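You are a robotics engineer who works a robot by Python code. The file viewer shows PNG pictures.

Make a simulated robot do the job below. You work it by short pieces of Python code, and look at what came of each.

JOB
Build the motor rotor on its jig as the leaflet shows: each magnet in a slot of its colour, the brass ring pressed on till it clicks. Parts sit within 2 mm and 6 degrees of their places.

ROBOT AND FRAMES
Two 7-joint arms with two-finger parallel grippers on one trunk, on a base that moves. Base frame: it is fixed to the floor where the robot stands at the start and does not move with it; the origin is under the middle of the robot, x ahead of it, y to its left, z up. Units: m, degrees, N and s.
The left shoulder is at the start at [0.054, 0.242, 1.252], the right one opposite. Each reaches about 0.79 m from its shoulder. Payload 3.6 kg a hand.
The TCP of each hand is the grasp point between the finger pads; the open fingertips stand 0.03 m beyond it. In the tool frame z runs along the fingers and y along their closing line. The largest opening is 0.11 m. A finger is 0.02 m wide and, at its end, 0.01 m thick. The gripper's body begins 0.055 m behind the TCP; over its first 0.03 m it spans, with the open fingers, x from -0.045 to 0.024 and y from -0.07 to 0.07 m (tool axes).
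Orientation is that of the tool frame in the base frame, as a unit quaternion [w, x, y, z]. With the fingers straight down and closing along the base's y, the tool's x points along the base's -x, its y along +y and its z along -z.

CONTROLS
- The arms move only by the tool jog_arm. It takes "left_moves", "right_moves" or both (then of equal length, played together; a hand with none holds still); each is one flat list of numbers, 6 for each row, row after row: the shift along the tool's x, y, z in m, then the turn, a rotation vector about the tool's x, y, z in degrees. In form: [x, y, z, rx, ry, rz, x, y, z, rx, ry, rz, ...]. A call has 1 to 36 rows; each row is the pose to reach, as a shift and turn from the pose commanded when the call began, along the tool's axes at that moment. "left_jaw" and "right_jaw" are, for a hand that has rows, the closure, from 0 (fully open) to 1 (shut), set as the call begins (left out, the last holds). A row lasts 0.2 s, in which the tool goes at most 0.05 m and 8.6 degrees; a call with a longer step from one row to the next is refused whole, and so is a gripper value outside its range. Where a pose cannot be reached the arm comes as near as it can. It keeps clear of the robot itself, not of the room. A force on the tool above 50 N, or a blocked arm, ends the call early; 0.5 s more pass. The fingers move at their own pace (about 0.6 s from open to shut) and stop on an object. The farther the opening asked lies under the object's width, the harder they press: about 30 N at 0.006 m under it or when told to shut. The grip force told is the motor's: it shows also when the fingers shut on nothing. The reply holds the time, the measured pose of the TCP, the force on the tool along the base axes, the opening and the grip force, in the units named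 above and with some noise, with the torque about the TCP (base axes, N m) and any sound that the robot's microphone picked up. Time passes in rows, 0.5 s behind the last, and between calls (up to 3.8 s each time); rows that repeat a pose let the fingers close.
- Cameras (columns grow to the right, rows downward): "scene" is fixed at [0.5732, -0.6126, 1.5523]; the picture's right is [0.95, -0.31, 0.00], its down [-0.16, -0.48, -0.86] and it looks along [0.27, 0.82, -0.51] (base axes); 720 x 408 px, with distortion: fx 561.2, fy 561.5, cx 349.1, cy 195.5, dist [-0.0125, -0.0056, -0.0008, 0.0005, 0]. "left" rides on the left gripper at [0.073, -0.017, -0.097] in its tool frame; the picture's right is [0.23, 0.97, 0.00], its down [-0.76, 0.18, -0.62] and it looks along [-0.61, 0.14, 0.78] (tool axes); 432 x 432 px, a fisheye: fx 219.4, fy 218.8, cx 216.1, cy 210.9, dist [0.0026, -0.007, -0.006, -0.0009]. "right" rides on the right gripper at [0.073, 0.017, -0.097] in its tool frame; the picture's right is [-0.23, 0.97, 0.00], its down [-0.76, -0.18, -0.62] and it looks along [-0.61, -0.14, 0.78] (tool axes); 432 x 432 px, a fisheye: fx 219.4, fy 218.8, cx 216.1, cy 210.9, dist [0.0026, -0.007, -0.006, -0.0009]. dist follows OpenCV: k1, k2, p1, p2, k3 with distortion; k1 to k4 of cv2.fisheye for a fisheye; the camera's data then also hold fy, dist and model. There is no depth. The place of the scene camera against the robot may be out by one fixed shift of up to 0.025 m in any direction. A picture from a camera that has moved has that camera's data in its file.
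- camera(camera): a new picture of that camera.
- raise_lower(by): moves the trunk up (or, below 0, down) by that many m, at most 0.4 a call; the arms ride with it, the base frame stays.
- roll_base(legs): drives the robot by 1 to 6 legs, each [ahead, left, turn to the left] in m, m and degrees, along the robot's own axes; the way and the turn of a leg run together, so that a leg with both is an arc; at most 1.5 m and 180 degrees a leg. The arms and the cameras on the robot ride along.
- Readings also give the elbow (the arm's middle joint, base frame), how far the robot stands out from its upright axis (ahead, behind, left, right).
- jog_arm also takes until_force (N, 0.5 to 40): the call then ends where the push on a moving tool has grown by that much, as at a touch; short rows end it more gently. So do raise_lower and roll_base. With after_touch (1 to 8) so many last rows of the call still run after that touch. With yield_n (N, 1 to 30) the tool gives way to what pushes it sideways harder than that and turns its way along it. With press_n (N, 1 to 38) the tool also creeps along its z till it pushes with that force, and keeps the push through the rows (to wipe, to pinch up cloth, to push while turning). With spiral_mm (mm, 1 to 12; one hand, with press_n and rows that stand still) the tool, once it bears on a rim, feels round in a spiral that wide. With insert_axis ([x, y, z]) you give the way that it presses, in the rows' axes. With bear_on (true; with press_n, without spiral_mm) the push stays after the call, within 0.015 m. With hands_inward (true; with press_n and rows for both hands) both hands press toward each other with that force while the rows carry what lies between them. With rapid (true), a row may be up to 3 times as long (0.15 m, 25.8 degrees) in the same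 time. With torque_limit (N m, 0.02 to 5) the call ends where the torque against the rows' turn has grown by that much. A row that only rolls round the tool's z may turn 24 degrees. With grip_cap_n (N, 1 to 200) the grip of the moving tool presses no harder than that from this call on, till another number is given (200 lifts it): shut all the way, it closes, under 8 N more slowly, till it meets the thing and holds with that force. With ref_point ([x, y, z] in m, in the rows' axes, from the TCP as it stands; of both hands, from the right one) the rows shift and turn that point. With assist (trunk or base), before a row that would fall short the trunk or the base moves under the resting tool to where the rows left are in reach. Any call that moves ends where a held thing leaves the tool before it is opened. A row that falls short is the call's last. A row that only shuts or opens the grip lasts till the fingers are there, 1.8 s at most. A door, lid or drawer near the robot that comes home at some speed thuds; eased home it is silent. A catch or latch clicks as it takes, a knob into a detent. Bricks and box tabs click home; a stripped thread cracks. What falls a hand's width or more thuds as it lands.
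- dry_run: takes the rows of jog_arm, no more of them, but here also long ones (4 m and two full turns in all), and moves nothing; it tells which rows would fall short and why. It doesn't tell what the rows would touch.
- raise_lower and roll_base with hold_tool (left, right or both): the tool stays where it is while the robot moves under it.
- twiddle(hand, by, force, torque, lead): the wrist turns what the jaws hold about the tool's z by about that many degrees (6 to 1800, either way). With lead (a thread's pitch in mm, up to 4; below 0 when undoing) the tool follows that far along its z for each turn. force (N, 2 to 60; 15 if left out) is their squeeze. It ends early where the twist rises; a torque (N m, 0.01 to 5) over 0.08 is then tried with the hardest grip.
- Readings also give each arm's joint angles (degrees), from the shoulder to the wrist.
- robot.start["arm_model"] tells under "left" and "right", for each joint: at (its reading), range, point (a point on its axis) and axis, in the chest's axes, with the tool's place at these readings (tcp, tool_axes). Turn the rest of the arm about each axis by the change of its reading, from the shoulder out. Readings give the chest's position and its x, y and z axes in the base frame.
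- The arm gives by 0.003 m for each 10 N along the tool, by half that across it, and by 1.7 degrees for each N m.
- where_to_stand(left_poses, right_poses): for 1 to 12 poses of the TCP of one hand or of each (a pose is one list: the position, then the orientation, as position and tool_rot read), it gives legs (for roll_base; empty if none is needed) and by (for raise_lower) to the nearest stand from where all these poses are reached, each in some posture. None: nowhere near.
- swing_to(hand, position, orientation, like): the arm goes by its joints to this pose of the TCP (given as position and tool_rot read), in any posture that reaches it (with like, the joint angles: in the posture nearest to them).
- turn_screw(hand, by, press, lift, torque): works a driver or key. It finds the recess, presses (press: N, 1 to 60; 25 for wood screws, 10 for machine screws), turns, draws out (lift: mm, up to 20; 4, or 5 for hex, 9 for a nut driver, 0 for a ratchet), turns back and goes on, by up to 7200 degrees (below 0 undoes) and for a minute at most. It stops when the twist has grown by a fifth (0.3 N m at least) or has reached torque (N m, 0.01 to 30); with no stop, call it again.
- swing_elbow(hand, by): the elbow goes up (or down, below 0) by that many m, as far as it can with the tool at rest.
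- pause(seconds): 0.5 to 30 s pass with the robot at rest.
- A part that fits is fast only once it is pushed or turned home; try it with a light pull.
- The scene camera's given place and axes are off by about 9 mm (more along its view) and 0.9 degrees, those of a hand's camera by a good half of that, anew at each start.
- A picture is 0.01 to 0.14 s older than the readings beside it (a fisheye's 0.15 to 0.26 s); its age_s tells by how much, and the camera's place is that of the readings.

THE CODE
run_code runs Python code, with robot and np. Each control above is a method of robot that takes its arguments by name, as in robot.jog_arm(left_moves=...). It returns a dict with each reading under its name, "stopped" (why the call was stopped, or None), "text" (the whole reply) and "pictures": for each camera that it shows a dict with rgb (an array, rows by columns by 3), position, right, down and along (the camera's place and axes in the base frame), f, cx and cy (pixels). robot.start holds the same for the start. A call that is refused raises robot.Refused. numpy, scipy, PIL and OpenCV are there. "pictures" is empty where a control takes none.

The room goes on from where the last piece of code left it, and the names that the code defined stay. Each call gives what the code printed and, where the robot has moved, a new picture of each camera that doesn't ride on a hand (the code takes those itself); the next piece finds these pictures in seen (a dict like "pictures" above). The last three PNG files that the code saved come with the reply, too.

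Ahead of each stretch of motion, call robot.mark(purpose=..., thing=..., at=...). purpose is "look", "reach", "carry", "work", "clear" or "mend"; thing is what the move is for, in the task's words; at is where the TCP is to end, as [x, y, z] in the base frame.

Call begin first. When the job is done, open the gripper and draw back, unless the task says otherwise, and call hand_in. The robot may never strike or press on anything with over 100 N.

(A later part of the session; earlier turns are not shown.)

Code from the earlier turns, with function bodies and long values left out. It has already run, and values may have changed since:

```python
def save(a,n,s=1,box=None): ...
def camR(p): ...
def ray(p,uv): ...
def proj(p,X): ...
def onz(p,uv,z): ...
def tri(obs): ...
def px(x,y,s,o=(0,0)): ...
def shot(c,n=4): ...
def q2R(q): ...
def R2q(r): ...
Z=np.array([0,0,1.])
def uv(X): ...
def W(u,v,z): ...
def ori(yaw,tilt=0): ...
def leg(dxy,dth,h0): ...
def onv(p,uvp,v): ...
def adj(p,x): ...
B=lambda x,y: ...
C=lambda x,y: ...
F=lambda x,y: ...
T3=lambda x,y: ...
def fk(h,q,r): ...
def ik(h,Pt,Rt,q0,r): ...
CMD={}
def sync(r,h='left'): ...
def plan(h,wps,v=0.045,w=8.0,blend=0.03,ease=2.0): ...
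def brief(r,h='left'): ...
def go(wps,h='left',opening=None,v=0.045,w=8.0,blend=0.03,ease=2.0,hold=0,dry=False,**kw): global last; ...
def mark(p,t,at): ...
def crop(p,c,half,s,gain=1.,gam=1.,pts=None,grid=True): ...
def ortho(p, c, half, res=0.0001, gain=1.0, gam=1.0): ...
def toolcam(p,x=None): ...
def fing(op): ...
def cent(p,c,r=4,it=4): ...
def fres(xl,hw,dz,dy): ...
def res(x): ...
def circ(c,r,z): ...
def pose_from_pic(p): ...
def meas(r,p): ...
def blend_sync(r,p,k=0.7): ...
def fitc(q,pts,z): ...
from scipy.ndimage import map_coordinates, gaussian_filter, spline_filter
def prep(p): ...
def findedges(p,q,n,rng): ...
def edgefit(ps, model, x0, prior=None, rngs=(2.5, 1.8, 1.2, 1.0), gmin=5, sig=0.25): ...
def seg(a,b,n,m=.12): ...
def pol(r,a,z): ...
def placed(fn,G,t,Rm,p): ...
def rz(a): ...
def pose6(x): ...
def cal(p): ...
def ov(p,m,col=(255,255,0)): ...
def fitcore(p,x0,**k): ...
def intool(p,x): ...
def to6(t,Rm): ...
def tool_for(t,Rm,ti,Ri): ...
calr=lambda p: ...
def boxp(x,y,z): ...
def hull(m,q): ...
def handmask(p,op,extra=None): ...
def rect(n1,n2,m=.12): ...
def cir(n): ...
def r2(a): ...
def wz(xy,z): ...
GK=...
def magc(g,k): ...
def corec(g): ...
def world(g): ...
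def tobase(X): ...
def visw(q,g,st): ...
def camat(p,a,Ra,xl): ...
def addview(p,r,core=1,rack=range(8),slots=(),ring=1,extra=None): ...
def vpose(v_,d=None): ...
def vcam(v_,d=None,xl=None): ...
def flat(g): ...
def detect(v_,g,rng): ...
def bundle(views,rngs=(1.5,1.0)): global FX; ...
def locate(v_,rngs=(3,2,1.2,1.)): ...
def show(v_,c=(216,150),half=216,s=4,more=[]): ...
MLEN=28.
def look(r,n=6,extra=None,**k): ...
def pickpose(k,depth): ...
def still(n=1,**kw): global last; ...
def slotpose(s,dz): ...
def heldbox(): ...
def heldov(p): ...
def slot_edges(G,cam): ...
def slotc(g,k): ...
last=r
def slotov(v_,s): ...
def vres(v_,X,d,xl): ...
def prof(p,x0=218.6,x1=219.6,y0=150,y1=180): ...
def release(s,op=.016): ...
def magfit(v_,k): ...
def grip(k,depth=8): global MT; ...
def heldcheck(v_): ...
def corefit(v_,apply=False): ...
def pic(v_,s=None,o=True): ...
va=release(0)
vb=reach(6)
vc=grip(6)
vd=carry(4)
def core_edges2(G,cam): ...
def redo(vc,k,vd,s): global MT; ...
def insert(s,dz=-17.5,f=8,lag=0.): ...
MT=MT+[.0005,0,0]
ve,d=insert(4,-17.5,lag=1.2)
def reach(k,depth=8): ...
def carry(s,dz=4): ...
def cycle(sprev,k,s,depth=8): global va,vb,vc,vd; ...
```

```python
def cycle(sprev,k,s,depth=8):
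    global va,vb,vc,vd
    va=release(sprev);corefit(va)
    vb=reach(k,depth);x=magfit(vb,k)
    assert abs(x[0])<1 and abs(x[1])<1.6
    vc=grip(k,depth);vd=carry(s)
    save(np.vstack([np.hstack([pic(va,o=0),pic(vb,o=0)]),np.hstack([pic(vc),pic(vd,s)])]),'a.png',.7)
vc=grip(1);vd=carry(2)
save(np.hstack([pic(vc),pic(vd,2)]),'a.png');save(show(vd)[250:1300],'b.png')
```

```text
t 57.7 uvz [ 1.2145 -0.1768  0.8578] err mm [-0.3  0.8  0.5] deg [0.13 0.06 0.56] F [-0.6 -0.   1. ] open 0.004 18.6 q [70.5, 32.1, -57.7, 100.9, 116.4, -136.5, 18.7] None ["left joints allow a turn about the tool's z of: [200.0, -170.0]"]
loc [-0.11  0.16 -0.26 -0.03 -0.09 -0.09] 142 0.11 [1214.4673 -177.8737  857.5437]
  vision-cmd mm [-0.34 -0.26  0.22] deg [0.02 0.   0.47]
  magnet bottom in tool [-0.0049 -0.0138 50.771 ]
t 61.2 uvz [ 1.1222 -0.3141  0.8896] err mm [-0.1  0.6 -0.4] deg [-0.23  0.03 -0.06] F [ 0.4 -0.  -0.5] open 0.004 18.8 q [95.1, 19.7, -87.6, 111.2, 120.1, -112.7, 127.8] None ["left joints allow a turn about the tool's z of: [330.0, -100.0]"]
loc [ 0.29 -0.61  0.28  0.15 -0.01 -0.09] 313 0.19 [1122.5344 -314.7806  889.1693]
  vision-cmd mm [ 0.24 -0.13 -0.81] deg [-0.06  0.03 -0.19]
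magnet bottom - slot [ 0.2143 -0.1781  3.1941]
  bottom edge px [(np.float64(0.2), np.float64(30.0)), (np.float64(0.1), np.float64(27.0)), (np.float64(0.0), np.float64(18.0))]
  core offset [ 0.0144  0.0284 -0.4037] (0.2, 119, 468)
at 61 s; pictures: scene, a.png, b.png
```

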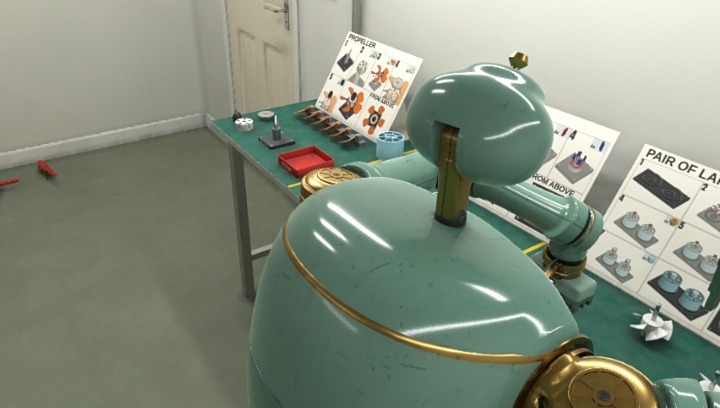

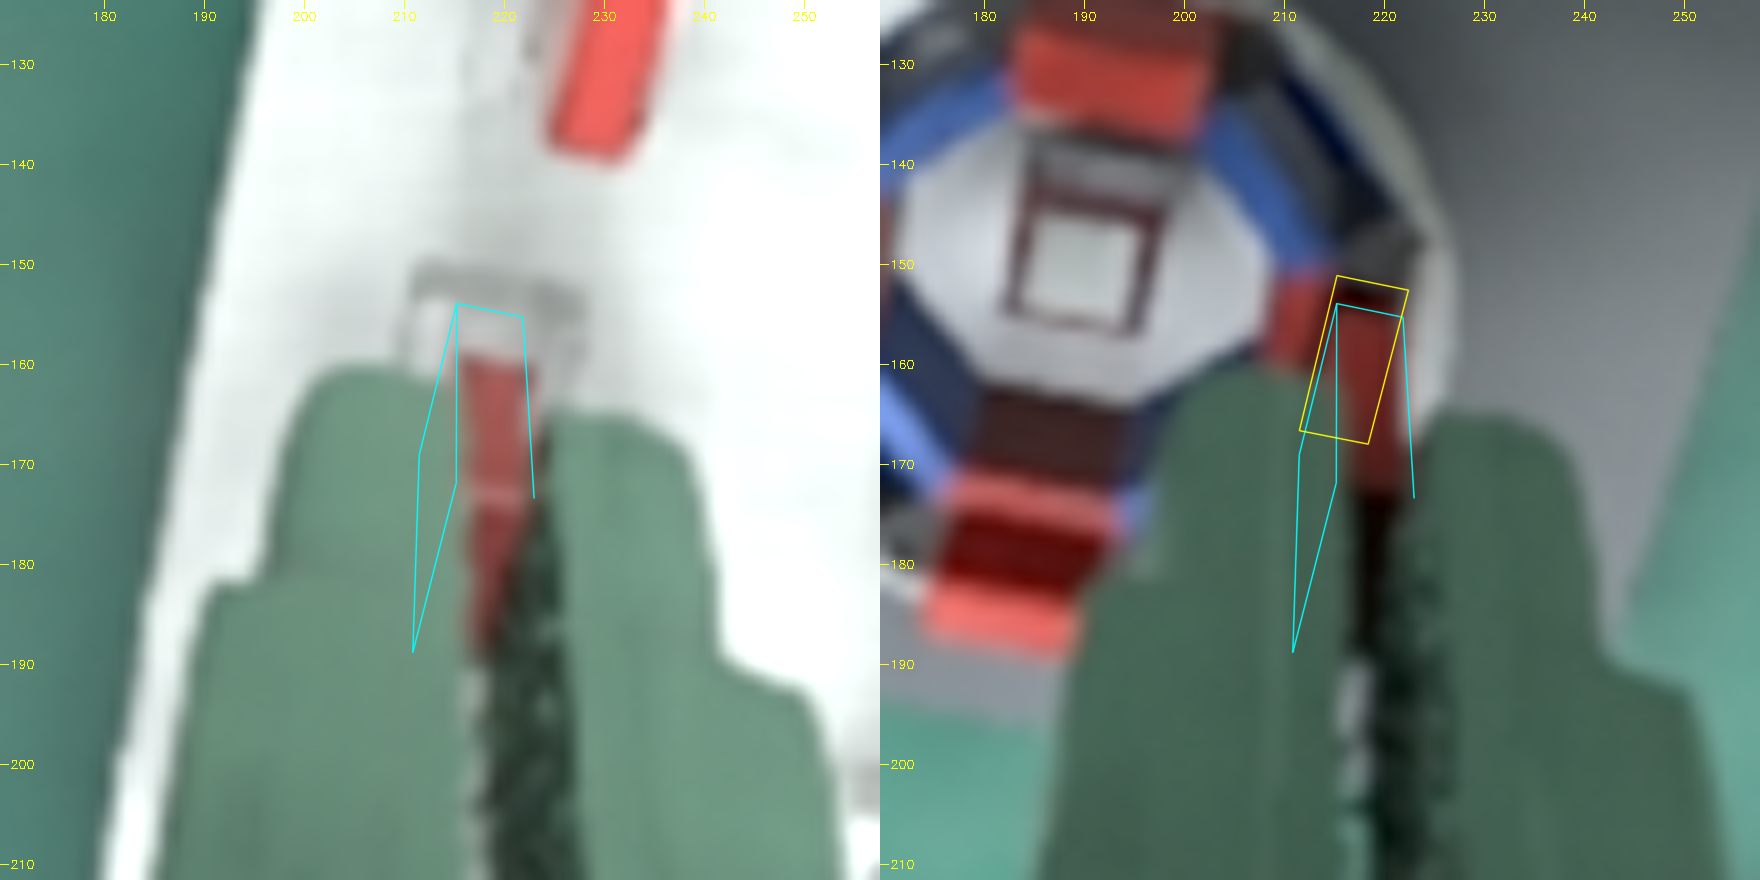

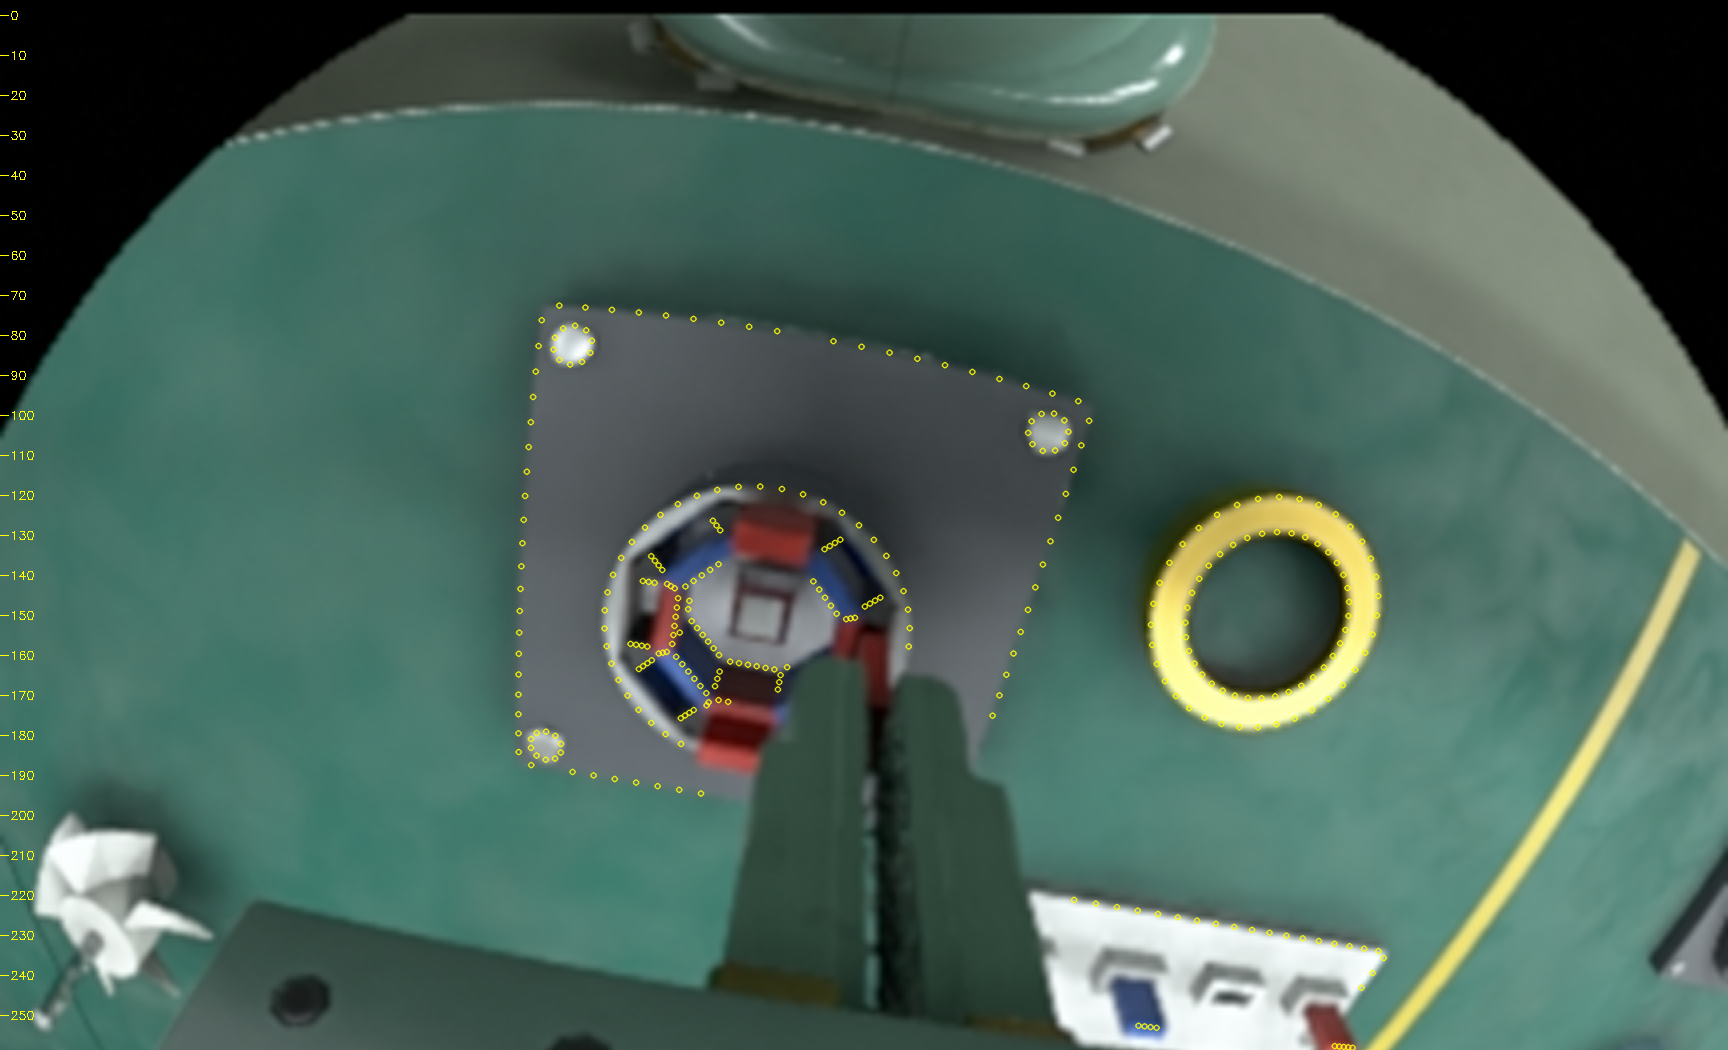

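```python
GK['ca']-=.33;MT=MT+[.0001,0,0]
ve,d=insert(2,-18)
save(np.hstack([pic(ve,o=0),pic(ve,2)]),'c.png',.6)
if d[2]<-16 and last['stopped'] is None: cycle(2,0,6)
```

```text
t 62.9 uvz [ 1.1229 -0.315   0.8686] err mm [ 0.4 -0.3  0.6] deg [-0.1   0.13  0.27] F [-2.1  0.2  0.3] open 0.004 18.3 q [92.3, 19.6, -88.5, 110.5, 116.4, -111.5, 126.5] None ["left joints allow a turn about the tool's z of: [320.0, -50.0]"]
loc [-0.46  0.68  0.98  0.02 -0.08 -0.11] 286 0.11 [1122.7998 -314.2432  869.6755]
  vision-cmd mm [0.28 0.41 1.7 ] deg [-0.1   0.02  0.03]
magnet bottom - slot [  0.2657   0.3243 -16.2996] by reading -17.28050487862322
  core offset [ 0.0276 -0.0089 -0.2963] (0.11, 104, 468)
t 63.5 uvz [ 1.123  -0.3153  0.8688] err mm [ 0.2 -1.1 -0.9] deg [0.   0.11 0.24] F [-0.4  0.   0.4] open 0.016 0.2 q [92.4, 19.6, -88.5, 110.4, 116.5, -111.4, 126.5] None ["left joints allow a turn about the tool's z of: [320.0, -50.0]"]
loc [-1.07  0.51 -1.07  0.04 -0.02 -0.1 ] 274 0.11 [1122.2998 -314.6965  867.76  ]
  vision-cmd mm [-0.5  -0.45 -1.92] deg [0.02 0.07 0.02]
  core offset [ 0.0595 -0.0095 -0.424 ] (0.12, 94, 468)
t 66.8 uvz [ 1.2149 -0.1431  0.8585] err mm [ 0.5 -1.3  1.7] deg [0.2  0.3  0.05] F [-0.6  0.3 -0.7] open 0.016 0.1 q [71.2, 38.0, -58.7, 102.0, 116.2, -132.4, 13.0] None ["left joints allow a turn about the tool's z of: [200.0, -170.0]"]
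loc [ 0.46  0.81 -0.32  0.14  0.   -0.08] 82 0.11 [1214.7536 -142.3103  857.8045]
  vision-cmd mm [ 0.38 -0.46  1.03] deg [ 0.4   0.23 -0.05]
to pick pose [-0.3826  0.457  -1.0317]
  own offset [-0.0555  0.109 ] (0.1, 14, 14)
t 68.2 uvz [ 1.2151 -0.1413  0.857 ] err mm [0.7 0.5 0.2] deg [-0.04 -0.32 -0.02] F [-1.6  0.7  2. ] open 0.0042 17.9 q [70.6, 38.3, -58.1, 102.5, 115.4, -131.8, 12.3] None ["left joints allow a turn about the tool's z of: [200.0, -170.0]"]
loc [-0.27 -0.39  0.28  0.05 -0.08 -0.08] 66 0.11 [1214.3061 -141.6366  857.0938]
  vision-cmd mm [-0.07  0.22  0.32] deg [-0.03 -0.39 -0.11]
  magnet bottom in tool [-0.1889 -0.2738 50.3205]
t 71.7 uvz [ 1.1205 -0.3592  0.8904] err mm [-1.5 -0.2  0.9] deg [-0.29  0.39  0.27] F [-0.4  0.6 -0.5] open 0.0042 19.1 q [97.0, 11.6, -89.7, 104.5, 120.3, -110.0, 128.2] None ["left joints allow a turn about the tool's z of: [330.0, -100.0]"]
loc [ 0.49  1.15 -0.26  0.1  -0.2  -0.03] 281 0.19 [1121.8024 -358.4653  890.0339]
  vision-cmd mm [-0.21  0.5   0.51] deg [-0.13  0.14  0.21]
magnet bottom - slot [-0.3359  0.3812  4.509 ]
  bottom edge px [(np.float64(1.37), np.float64(48.0)), (np.float64(1.18), np.float64(38.0)), (np.float64(0.98), np.float64(17.0))]
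  core offset [-0.072   0.0613 -0.46  ] (0.19, 79, 468)
at 72 s; pictures: scene, c.png, a.png
```

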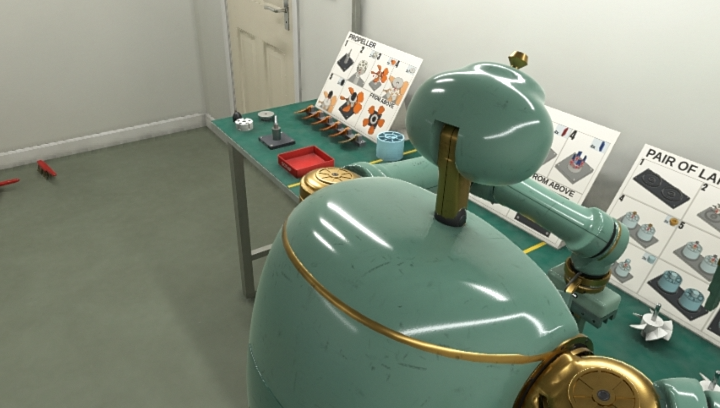

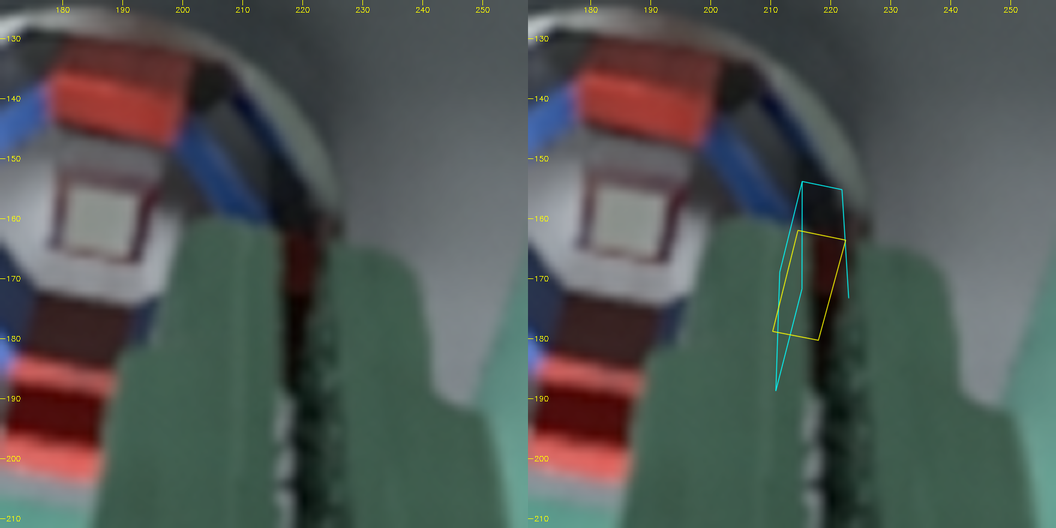

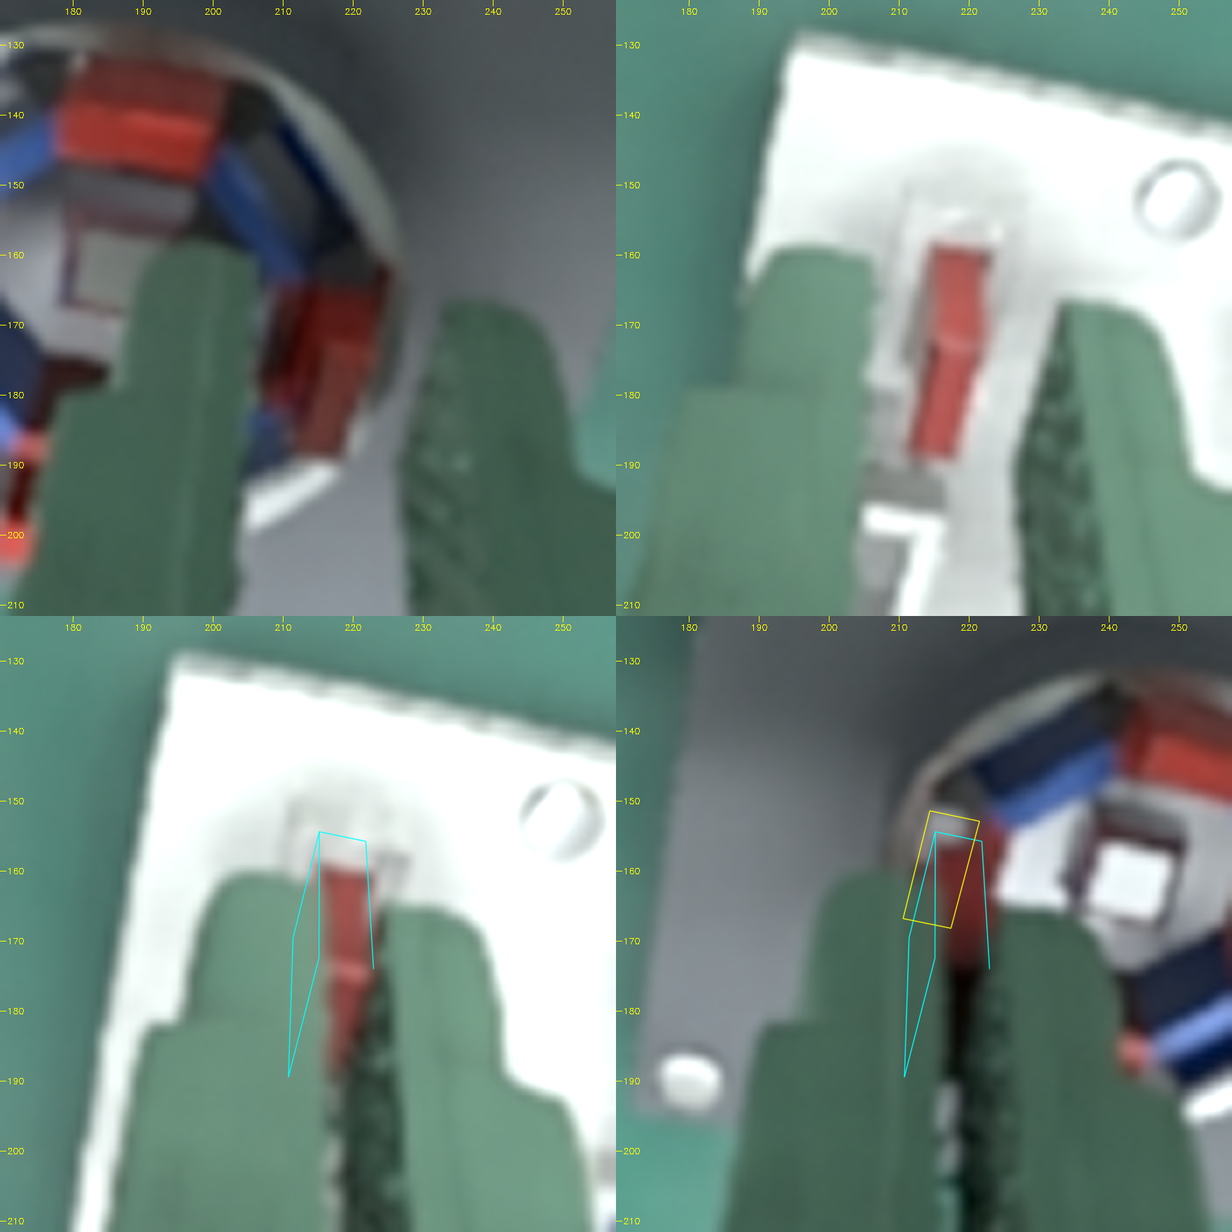

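```python
GK['ca']-=.45;MT=MT+[-.00035,0,0]
ve,d=insert(6,-18)
save(np.hstack([pic(ve,o=0),pic(ve,6)]),'c.png',.6)
```

```text
t 73.6 uvz [ 1.1229 -0.3592  0.868 ] err mm [ 1.4 -0.3  0.5] deg [0.   0.   0.14] F [-1.6  1.4  0. ] open 0.0042 19.0 q [94.3, 11.3, -90.9, 104.0, 116.2, -108.8, 126.8] None ["left joints allow a turn about the tool's z of: [320.0, -50.0]"]
loc [-0.55  0.79  0.59  0.1  -0.2  -0.09] 260 0.17 [1122.2674 -359.1053  868.581 ]
  vision-cmd mm [ 0.77 -0.15  1.06] deg [ 0.06 -0.31  0.03]
magnet bottom - slot [  1.0507  -0.0947 -16.9399] by reading -17.531335406390554
  core offset [0.0595 0.0465 0.8852] (0.19, 65, 468)
at 74 s; pictures: scene, c.png
```

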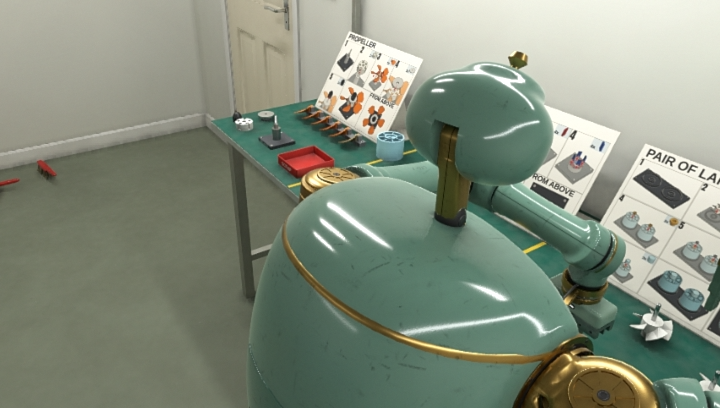

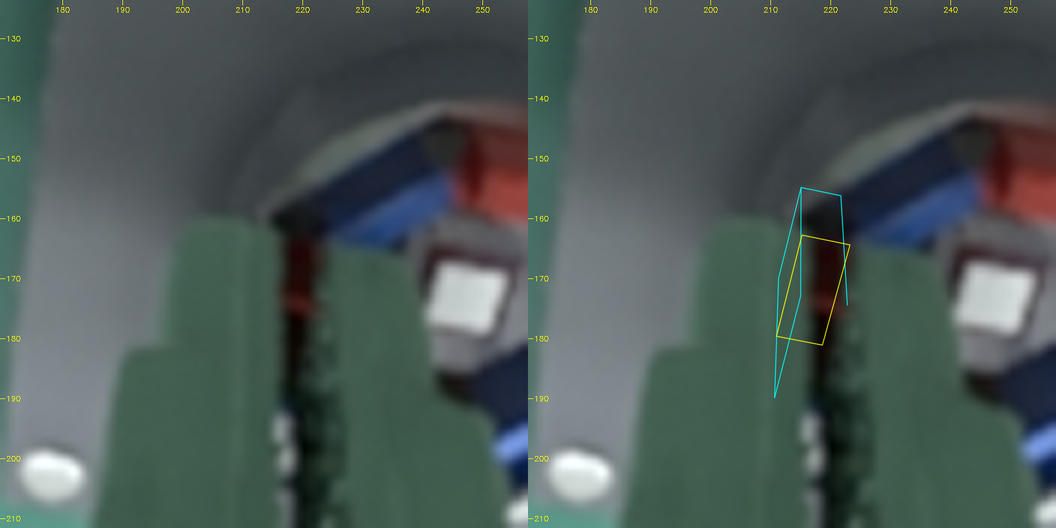

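```python
GK['ca']+=.8
cycle(6,3,1,6.5)
def topcheck(v_):
    ys=np.arange(169,178,.25);xs=np.full(len(ys),219.3);pf=np.stack([map_coordinates(c,[ys,xs],order=3,prefilter=False) for c in prep(v_['p'])],1).sum(1)
    print('  top highlight',ys[pf.argmax()],'model',proj(toolcam(v_['p']),MT+[.0065,0,-.028])[0],pf[::2].round())
topcheck(vc);topcheck(vd)
save(show(vd)[250:1300],'b.png')
```

```text
t 74.2 uvz [ 1.1235 -0.3601  0.8673] err mm [ 1.2 -1.  -1.3] deg [-0.06  0.31  0.11] F [ 0.2 -0.1  0.1] open 0.0165 0.1 q [94.3, 11.3, -90.9, 103.8, 116.2, -108.8, 126.7] None ["left joints allow a turn about the tool's z of: [320.0, -50.0]"]
loc [-0.14  0.14  0.75  0.06 -0.15 -0.09] 245 0.12 [1123.0682 -359.2231  867.0748]
  vision-cmd mm [ 0.8  -0.12 -1.51] deg [0.04 0.12 0.01]
  core offset [0.009  0.0095 0.0791] (0.19, 65, 468)
t 77.5 uvz [ 1.2138 -0.2498  0.8575] err mm [-1.  -0.  -0.8] deg [-0.3  0.2  0.3] F [ 0.8 -0.3 -0.4] open 0.0165 0.0 q [77.6, 23.4, -67.8, 95.6, 114.5, -128.9, 21.8] None ["left joints allow a turn about the tool's z of: [210.0, -160.0]"]
loc [ 1.06  0.62 -0.01  0.03  0.14 -0.04] 225 0.11 [1214.8284 -249.7049  857.8197]
  vision-cmd mm [-0.    0.09 -0.45] deg [-0.26  0.38  0.22]
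to pick pose [ 0.0035 -0.0915  0.4531]
  own offset [-0.1588  0.2238] (0.1, 14, 14)
t 79.0 uvz [ 1.2135 -0.2493  0.8578] err mm [-1.3  0.5 -0. ] deg [-0.02 -0.02 -0.48] F [ 0.2 -0.1 -0.3] open 0.0039 18.4 q [76.7, 23.2, -66.7, 95.7, 114.6, -130.2, 21.8] None ["left joints allow a turn about the tool's z of: [210.0, -160.0]"]
loc [ 0.99 -0.35  0.77 -0.02  0.02  0.07] 216 0.1 [1214.3983 -249.884   858.4533]
  vision-cmd mm [-0.43 -0.18  0.63] deg [-0.05  0.01 -0.47]
  magnet bottom in tool [ 0.3684  0.7903 51.6751]
t 81.4 uvz [ 1.1377 -0.322   0.8911] err mm [-0.5 -0.6  0.2] deg [ 0.14 -0.21 -0.16] F [0.  0.4 0.2] open 0.0039 18.4 q [92.3, 17.6, -84.2, 107.0, 120.5, -117.5, 82.7] None ["left joints allow a turn about the tool's z of: [280.0, -150.0]"]
loc [ 0.13  1.29 -0.45  0.03 -0.12  0.04] 358 0.18 [1137.4797 -321.172   890.1419]
  vision-cmd mm [-0.74  0.21 -0.74] deg [ 0.19 -0.28 -0.11]
magnet bottom - slot [-0.492   0.3846  3.2631]
  bottom edge px [(np.float64(-0.88), np.float64(30.0)), (np.float64(1.18), np.float64(23.0)), (np.float64(0.78), np.float64(10.0))]
  core offset [ 0.1016 -0.038   0.2258] (0.21, 94, 468)
  top highlight 173.25 model [219.147  171.3698] [206. 206. 205. 203. 204. 211. 224. 241. 255. 258. 249. 232. 210. 188. 172. 164. 161. 158.]
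  top highlight 169.0 model [219.147  171.3698] [90. 89. 87. 84. 82. 81. 82. 82. 83. 83. 81. 76. 70. 62. 56. 53. 51. 48.]
at 81 s; pictures: scene, a.png, b.png
```

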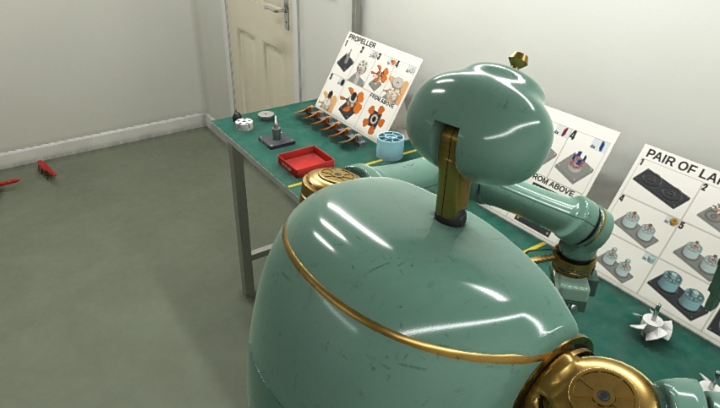

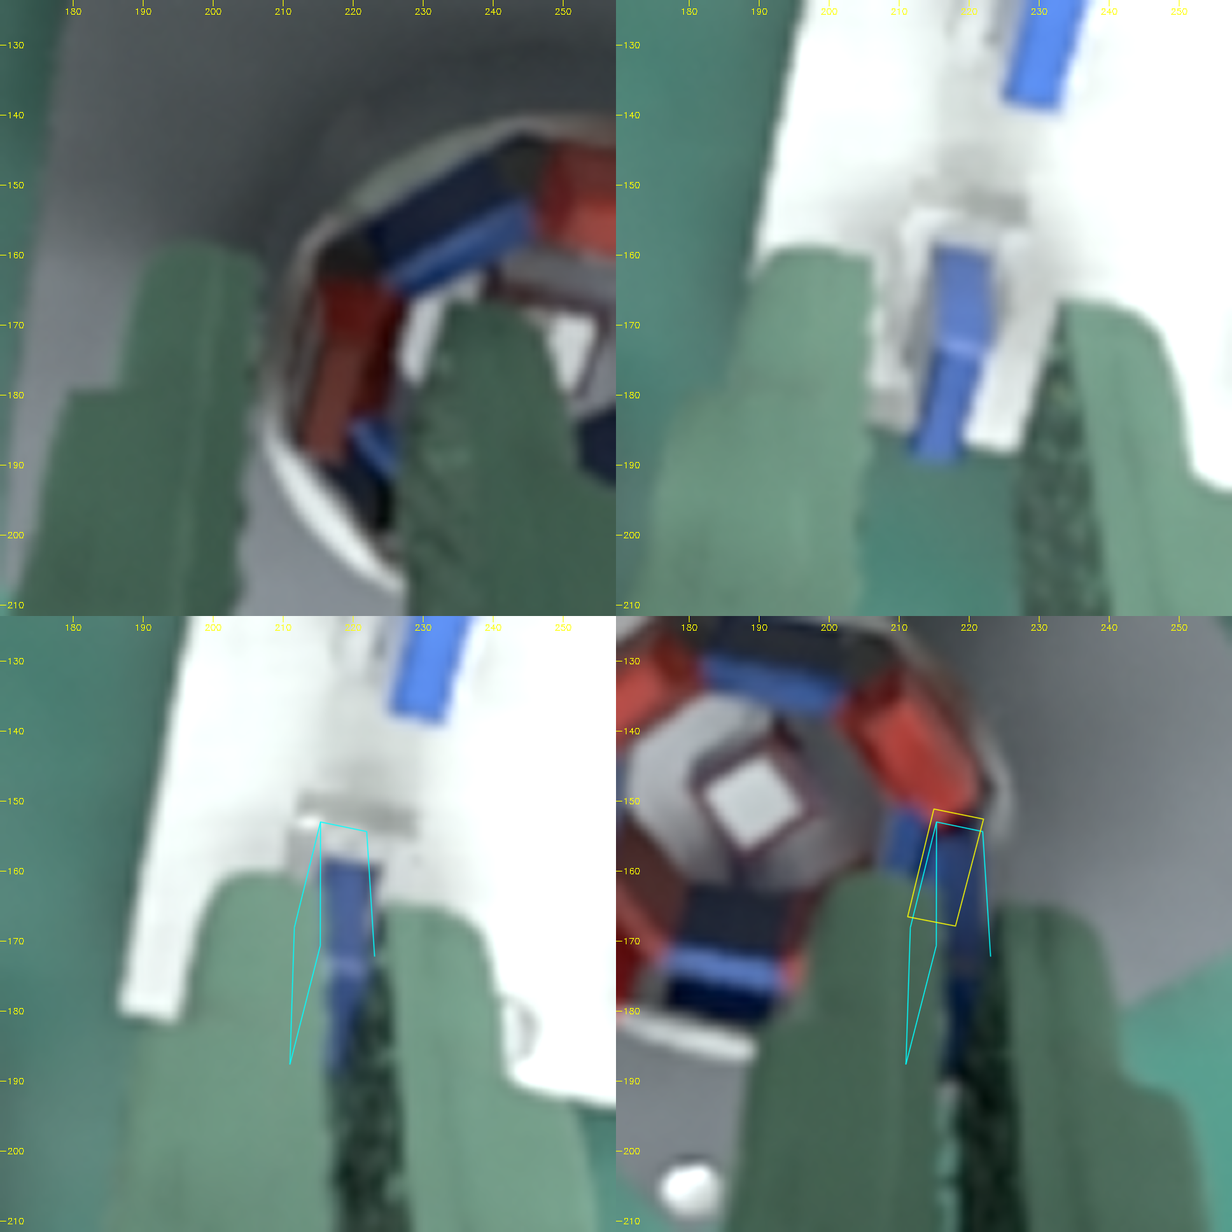

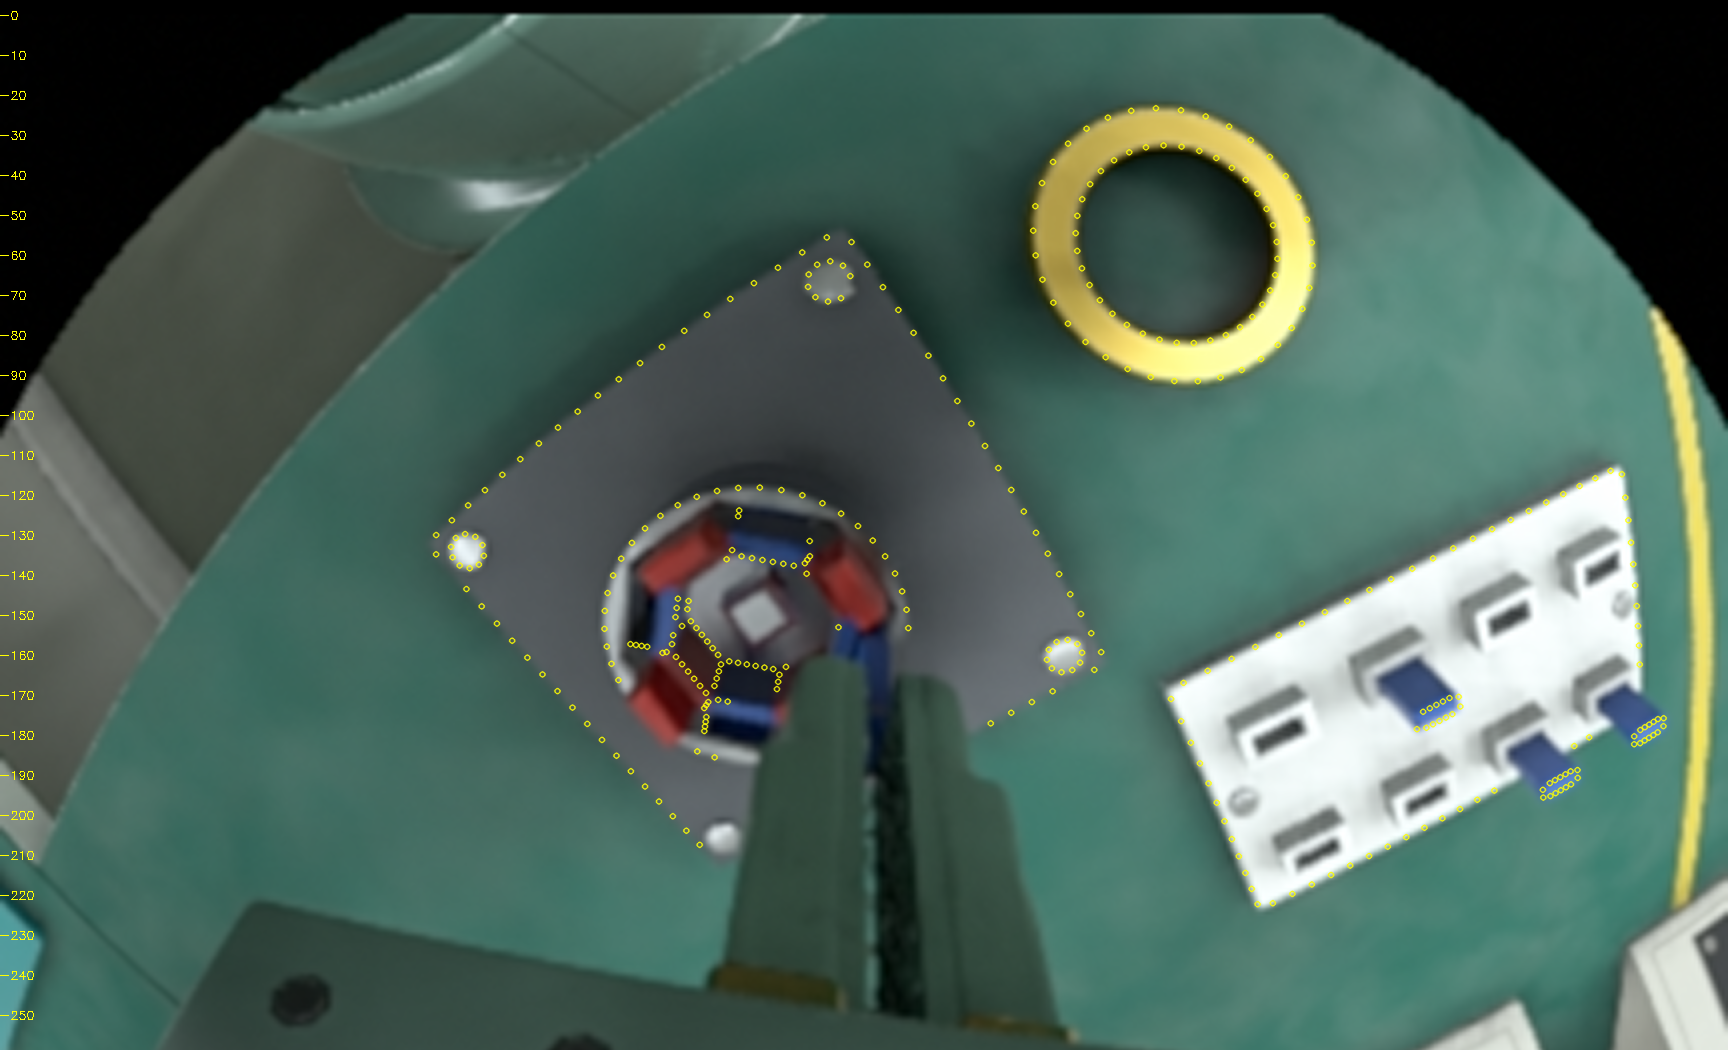

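```python
corefit(vd,apply=True)
MT=np.array([-.0002,-.0001,.0513])
ve,d=insert(1,-9.7)
if d[2]<-7.5 and last['stopped'] is None:
    va=release(1)
    def slotmagov(v_,s,h=10.4): return [(proj(vcam(v_),tobase(np.array([[-2.5,-6.5,h],[2.5,-6.5,h],[2.5,6.5,h],[-2.5,6.5,h],[-2.5,-6.5,h]])@r2(45*s+GK['ca'])+slotc(GK,s))),(255,255,0))]
    def picm(v_): return crop(v_['p'],(214,168),60,7,1.3,.7,sum([slotmagov(v_,s) for s in v_['st']['slots']],[]))
    save(np.hstack([picm(ve),picm(va)]),'a.png')
```

```text
core offset [ 0.1016 -0.038   0.2258] (0.21, 94, 468)
t 82.8 uvz [ 1.1379 -0.3219  0.877 ] err mm [-0.  -1.   0.2] deg [ 0.2  -0.11  0.22] F [-0.9  1.6 -0.3] open 0.0039 18.7 q [89.8, 17.5, -83.8, 106.5, 118.4, -118.0, 82.8] None ["left joints allow a turn about the tool's z of: [280.0, -140.0]"]
loc [ 0.25  1.41  0.2  -0.03 -0.04 -0.03] 356 0.14 [1138.036 -321.327  876.981]
  vision-cmd mm [ 0.11 -0.44  0.18] deg [ 0.26 -0.15  0.12]
magnet bottom - slot [ 0.2426 -0.2063 -9.5232] by reading -9.72210667107106
  core offset [ 0.0332 -0.0429 -0.0998] (0.2, 87, 468)
t 83.4 uvz [ 1.1392 -0.3223  0.8775] err mm [ 1.2 -1.   0.5] deg [-0.44  0.52 -0.01] F [ 0.1 -0.  -0.7] open 0.0162 0.1 q [89.6, 17.7, -83.5, 106.4, 118.6, -117.8, 82.3] None ["left joints allow a turn about the tool's z of: [280.0, -140.0]"]
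loc [-0.37  0.66 -0.42  0.08 -0.1  -0.01] 337 0.19 [1138.5568 -321.7372  877.0127]
  vision-cmd mm [ 0.52 -0.41  0.03] deg [-0.36  0.36  0.02]
at 83 s; pictures: scene, a.png
```

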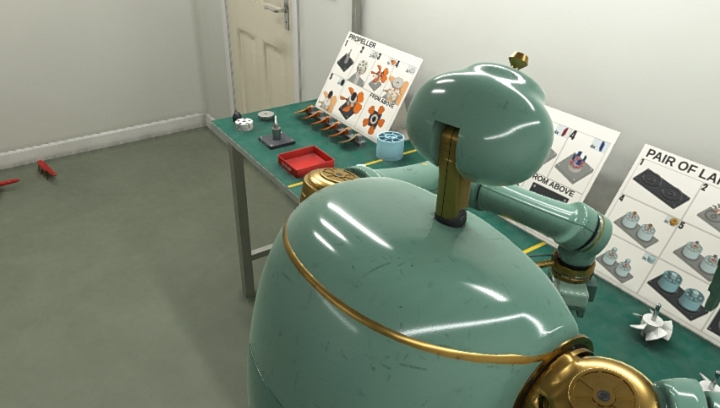

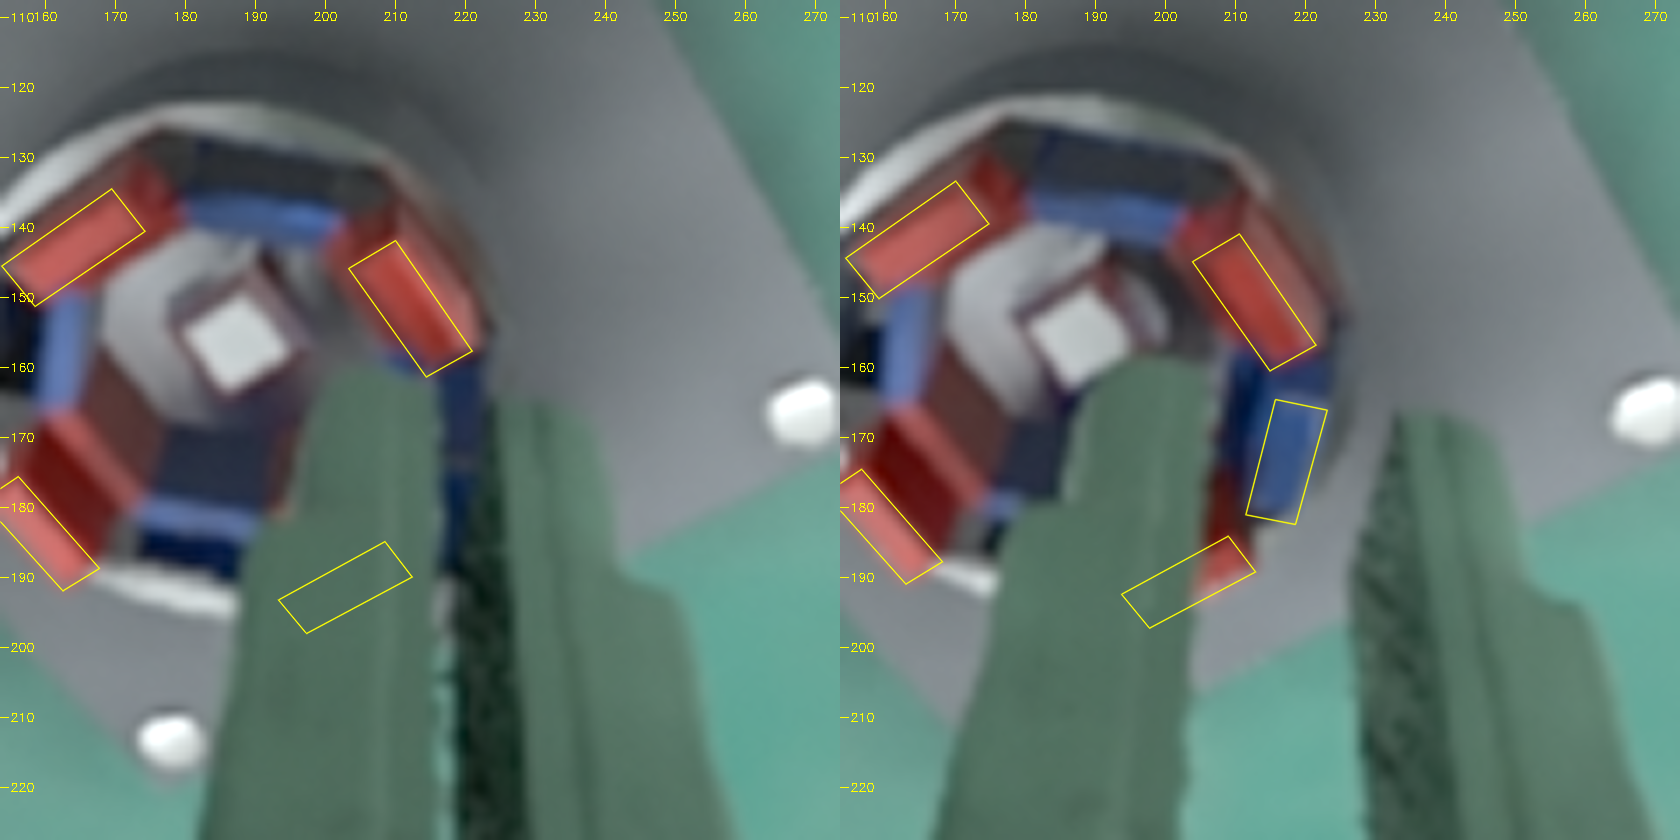

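```python
def fetch(k,s,depth=6.5):
    global vb,vc,vd,MT
    vb=reach(k,depth);x=magfit(vb,k);a,Ra=CMD['left'];M0=Ra.inv().apply(tobase(magc(GK,k)-[0,0,MLEN])-a)
    assert abs(x[0])<1 and abs(x[1])<1.6
    vc=grip(k,depth)
    ys=np.arange(170,177,.1);pf=sum(map_coordinates(c,[ys,np.full(len(ys),219.3)],order=3,prefilter=False) for c in prep(vc['p']))
    h=ys[pf.argmax()]-proj(toolcam(vc['p']),MT+[.0065,0,-.028])[0,1]
    MT[0]+=np.clip(.37-.5*h,-.7,.7)/1000;MT[1]=-.0001;print('  pre-grip',M0*1000,'h',h,'MT',MT*1000)
    vd=carry(s)
    save(np.hstack([pic(vc),pic(vd,s)]),'a.png',.8)
fetch(2,5)
```

```text
t 85.7 uvz [ 1.2138 -0.2129  0.8579] err mm [-0.8  0.9 -0.4] deg [ 0.21 -0.27  0.56] F [-0.1  0.3  0.2] open 0.0162 0.1 q [77.4, 29.4, -67.8, 98.9, 114.4, -127.3, 18.8] None ["left joints allow a turn about the tool's z of: [210.0, -190.0]"]
loc [ 0.86 -0.07 -0.23  0.04  0.05 -0.14] 188 0.1 [1214.441  -213.4355  857.6282]
  vision-cmd mm [-0.24  0.38 -0.64] deg [ 0.23 -0.16  0.39]
to pick pose [ 0.2373 -0.3798  0.6445]
  own offset [-0.1783  0.1325] (0.1, 13, 14)
t 87.0 uvz [ 1.2142 -0.2132  0.8583] err mm [-0.3  0.2  0.7] deg [ 0.09  0.12 -0.56] F [-0.7  0.4  1.5] open 0.0041 18.5 q [76.9, 29.0, -66.8, 98.8, 114.9, -128.8, 19.0] None ["left joints allow a turn about the tool's z of: [210.0, -190.0]"]
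loc [ 0.    0.58  0.57 -0.   -0.07  0.01] 180 0.1 [1214.6091 -213.6517  858.0947]
  vision-cmd mm [ 0.17 -0.22  0.47] deg [ 0.07  0.02 -0.46]
  magnet bottom in tool [-0.4347 -0.0596 51.3204]
  pre-grip [-0.5854  0.0893 50.854 ] h 1.0757491428374522 MT [-0.6025 -0.1    51.3204]
t 89.3 uvz [ 1.1064 -0.3516  0.8918] err mm [-0.   0.5  1.3] deg [-0.4   0.23  0.11] F [-0.1 -0.7 -0.3] open 0.0041 18.2 q [93.8, 12.8, -86.4, 108.8, 120.6, -115.2, 89.0] None ["left joints allow a turn about the tool's z of: [290.0, -140.0]"]
loc [ 0.97 -0.22 -0.2   0.04 -0.08  0.08] 309 0.19 [1107.1406 -352.0444  891.5395]
  vision-cmd mm [0.67 0.05 1.01] deg [-0.33  0.15  0.2 ]
magnet bottom - slot [ 0.5348 -0.245   5.0179]
  bottom edge px [(np.float64(1.18), np.float64(17.0)), (np.float64(0.69), np.float64(6.0)), (np.float64(0.98), np.float64(12.0))]
  core offset [0.035  0.0835 0.2732] (0.2, 70, 468)
at 89 s; pictures: scene, a.png
```

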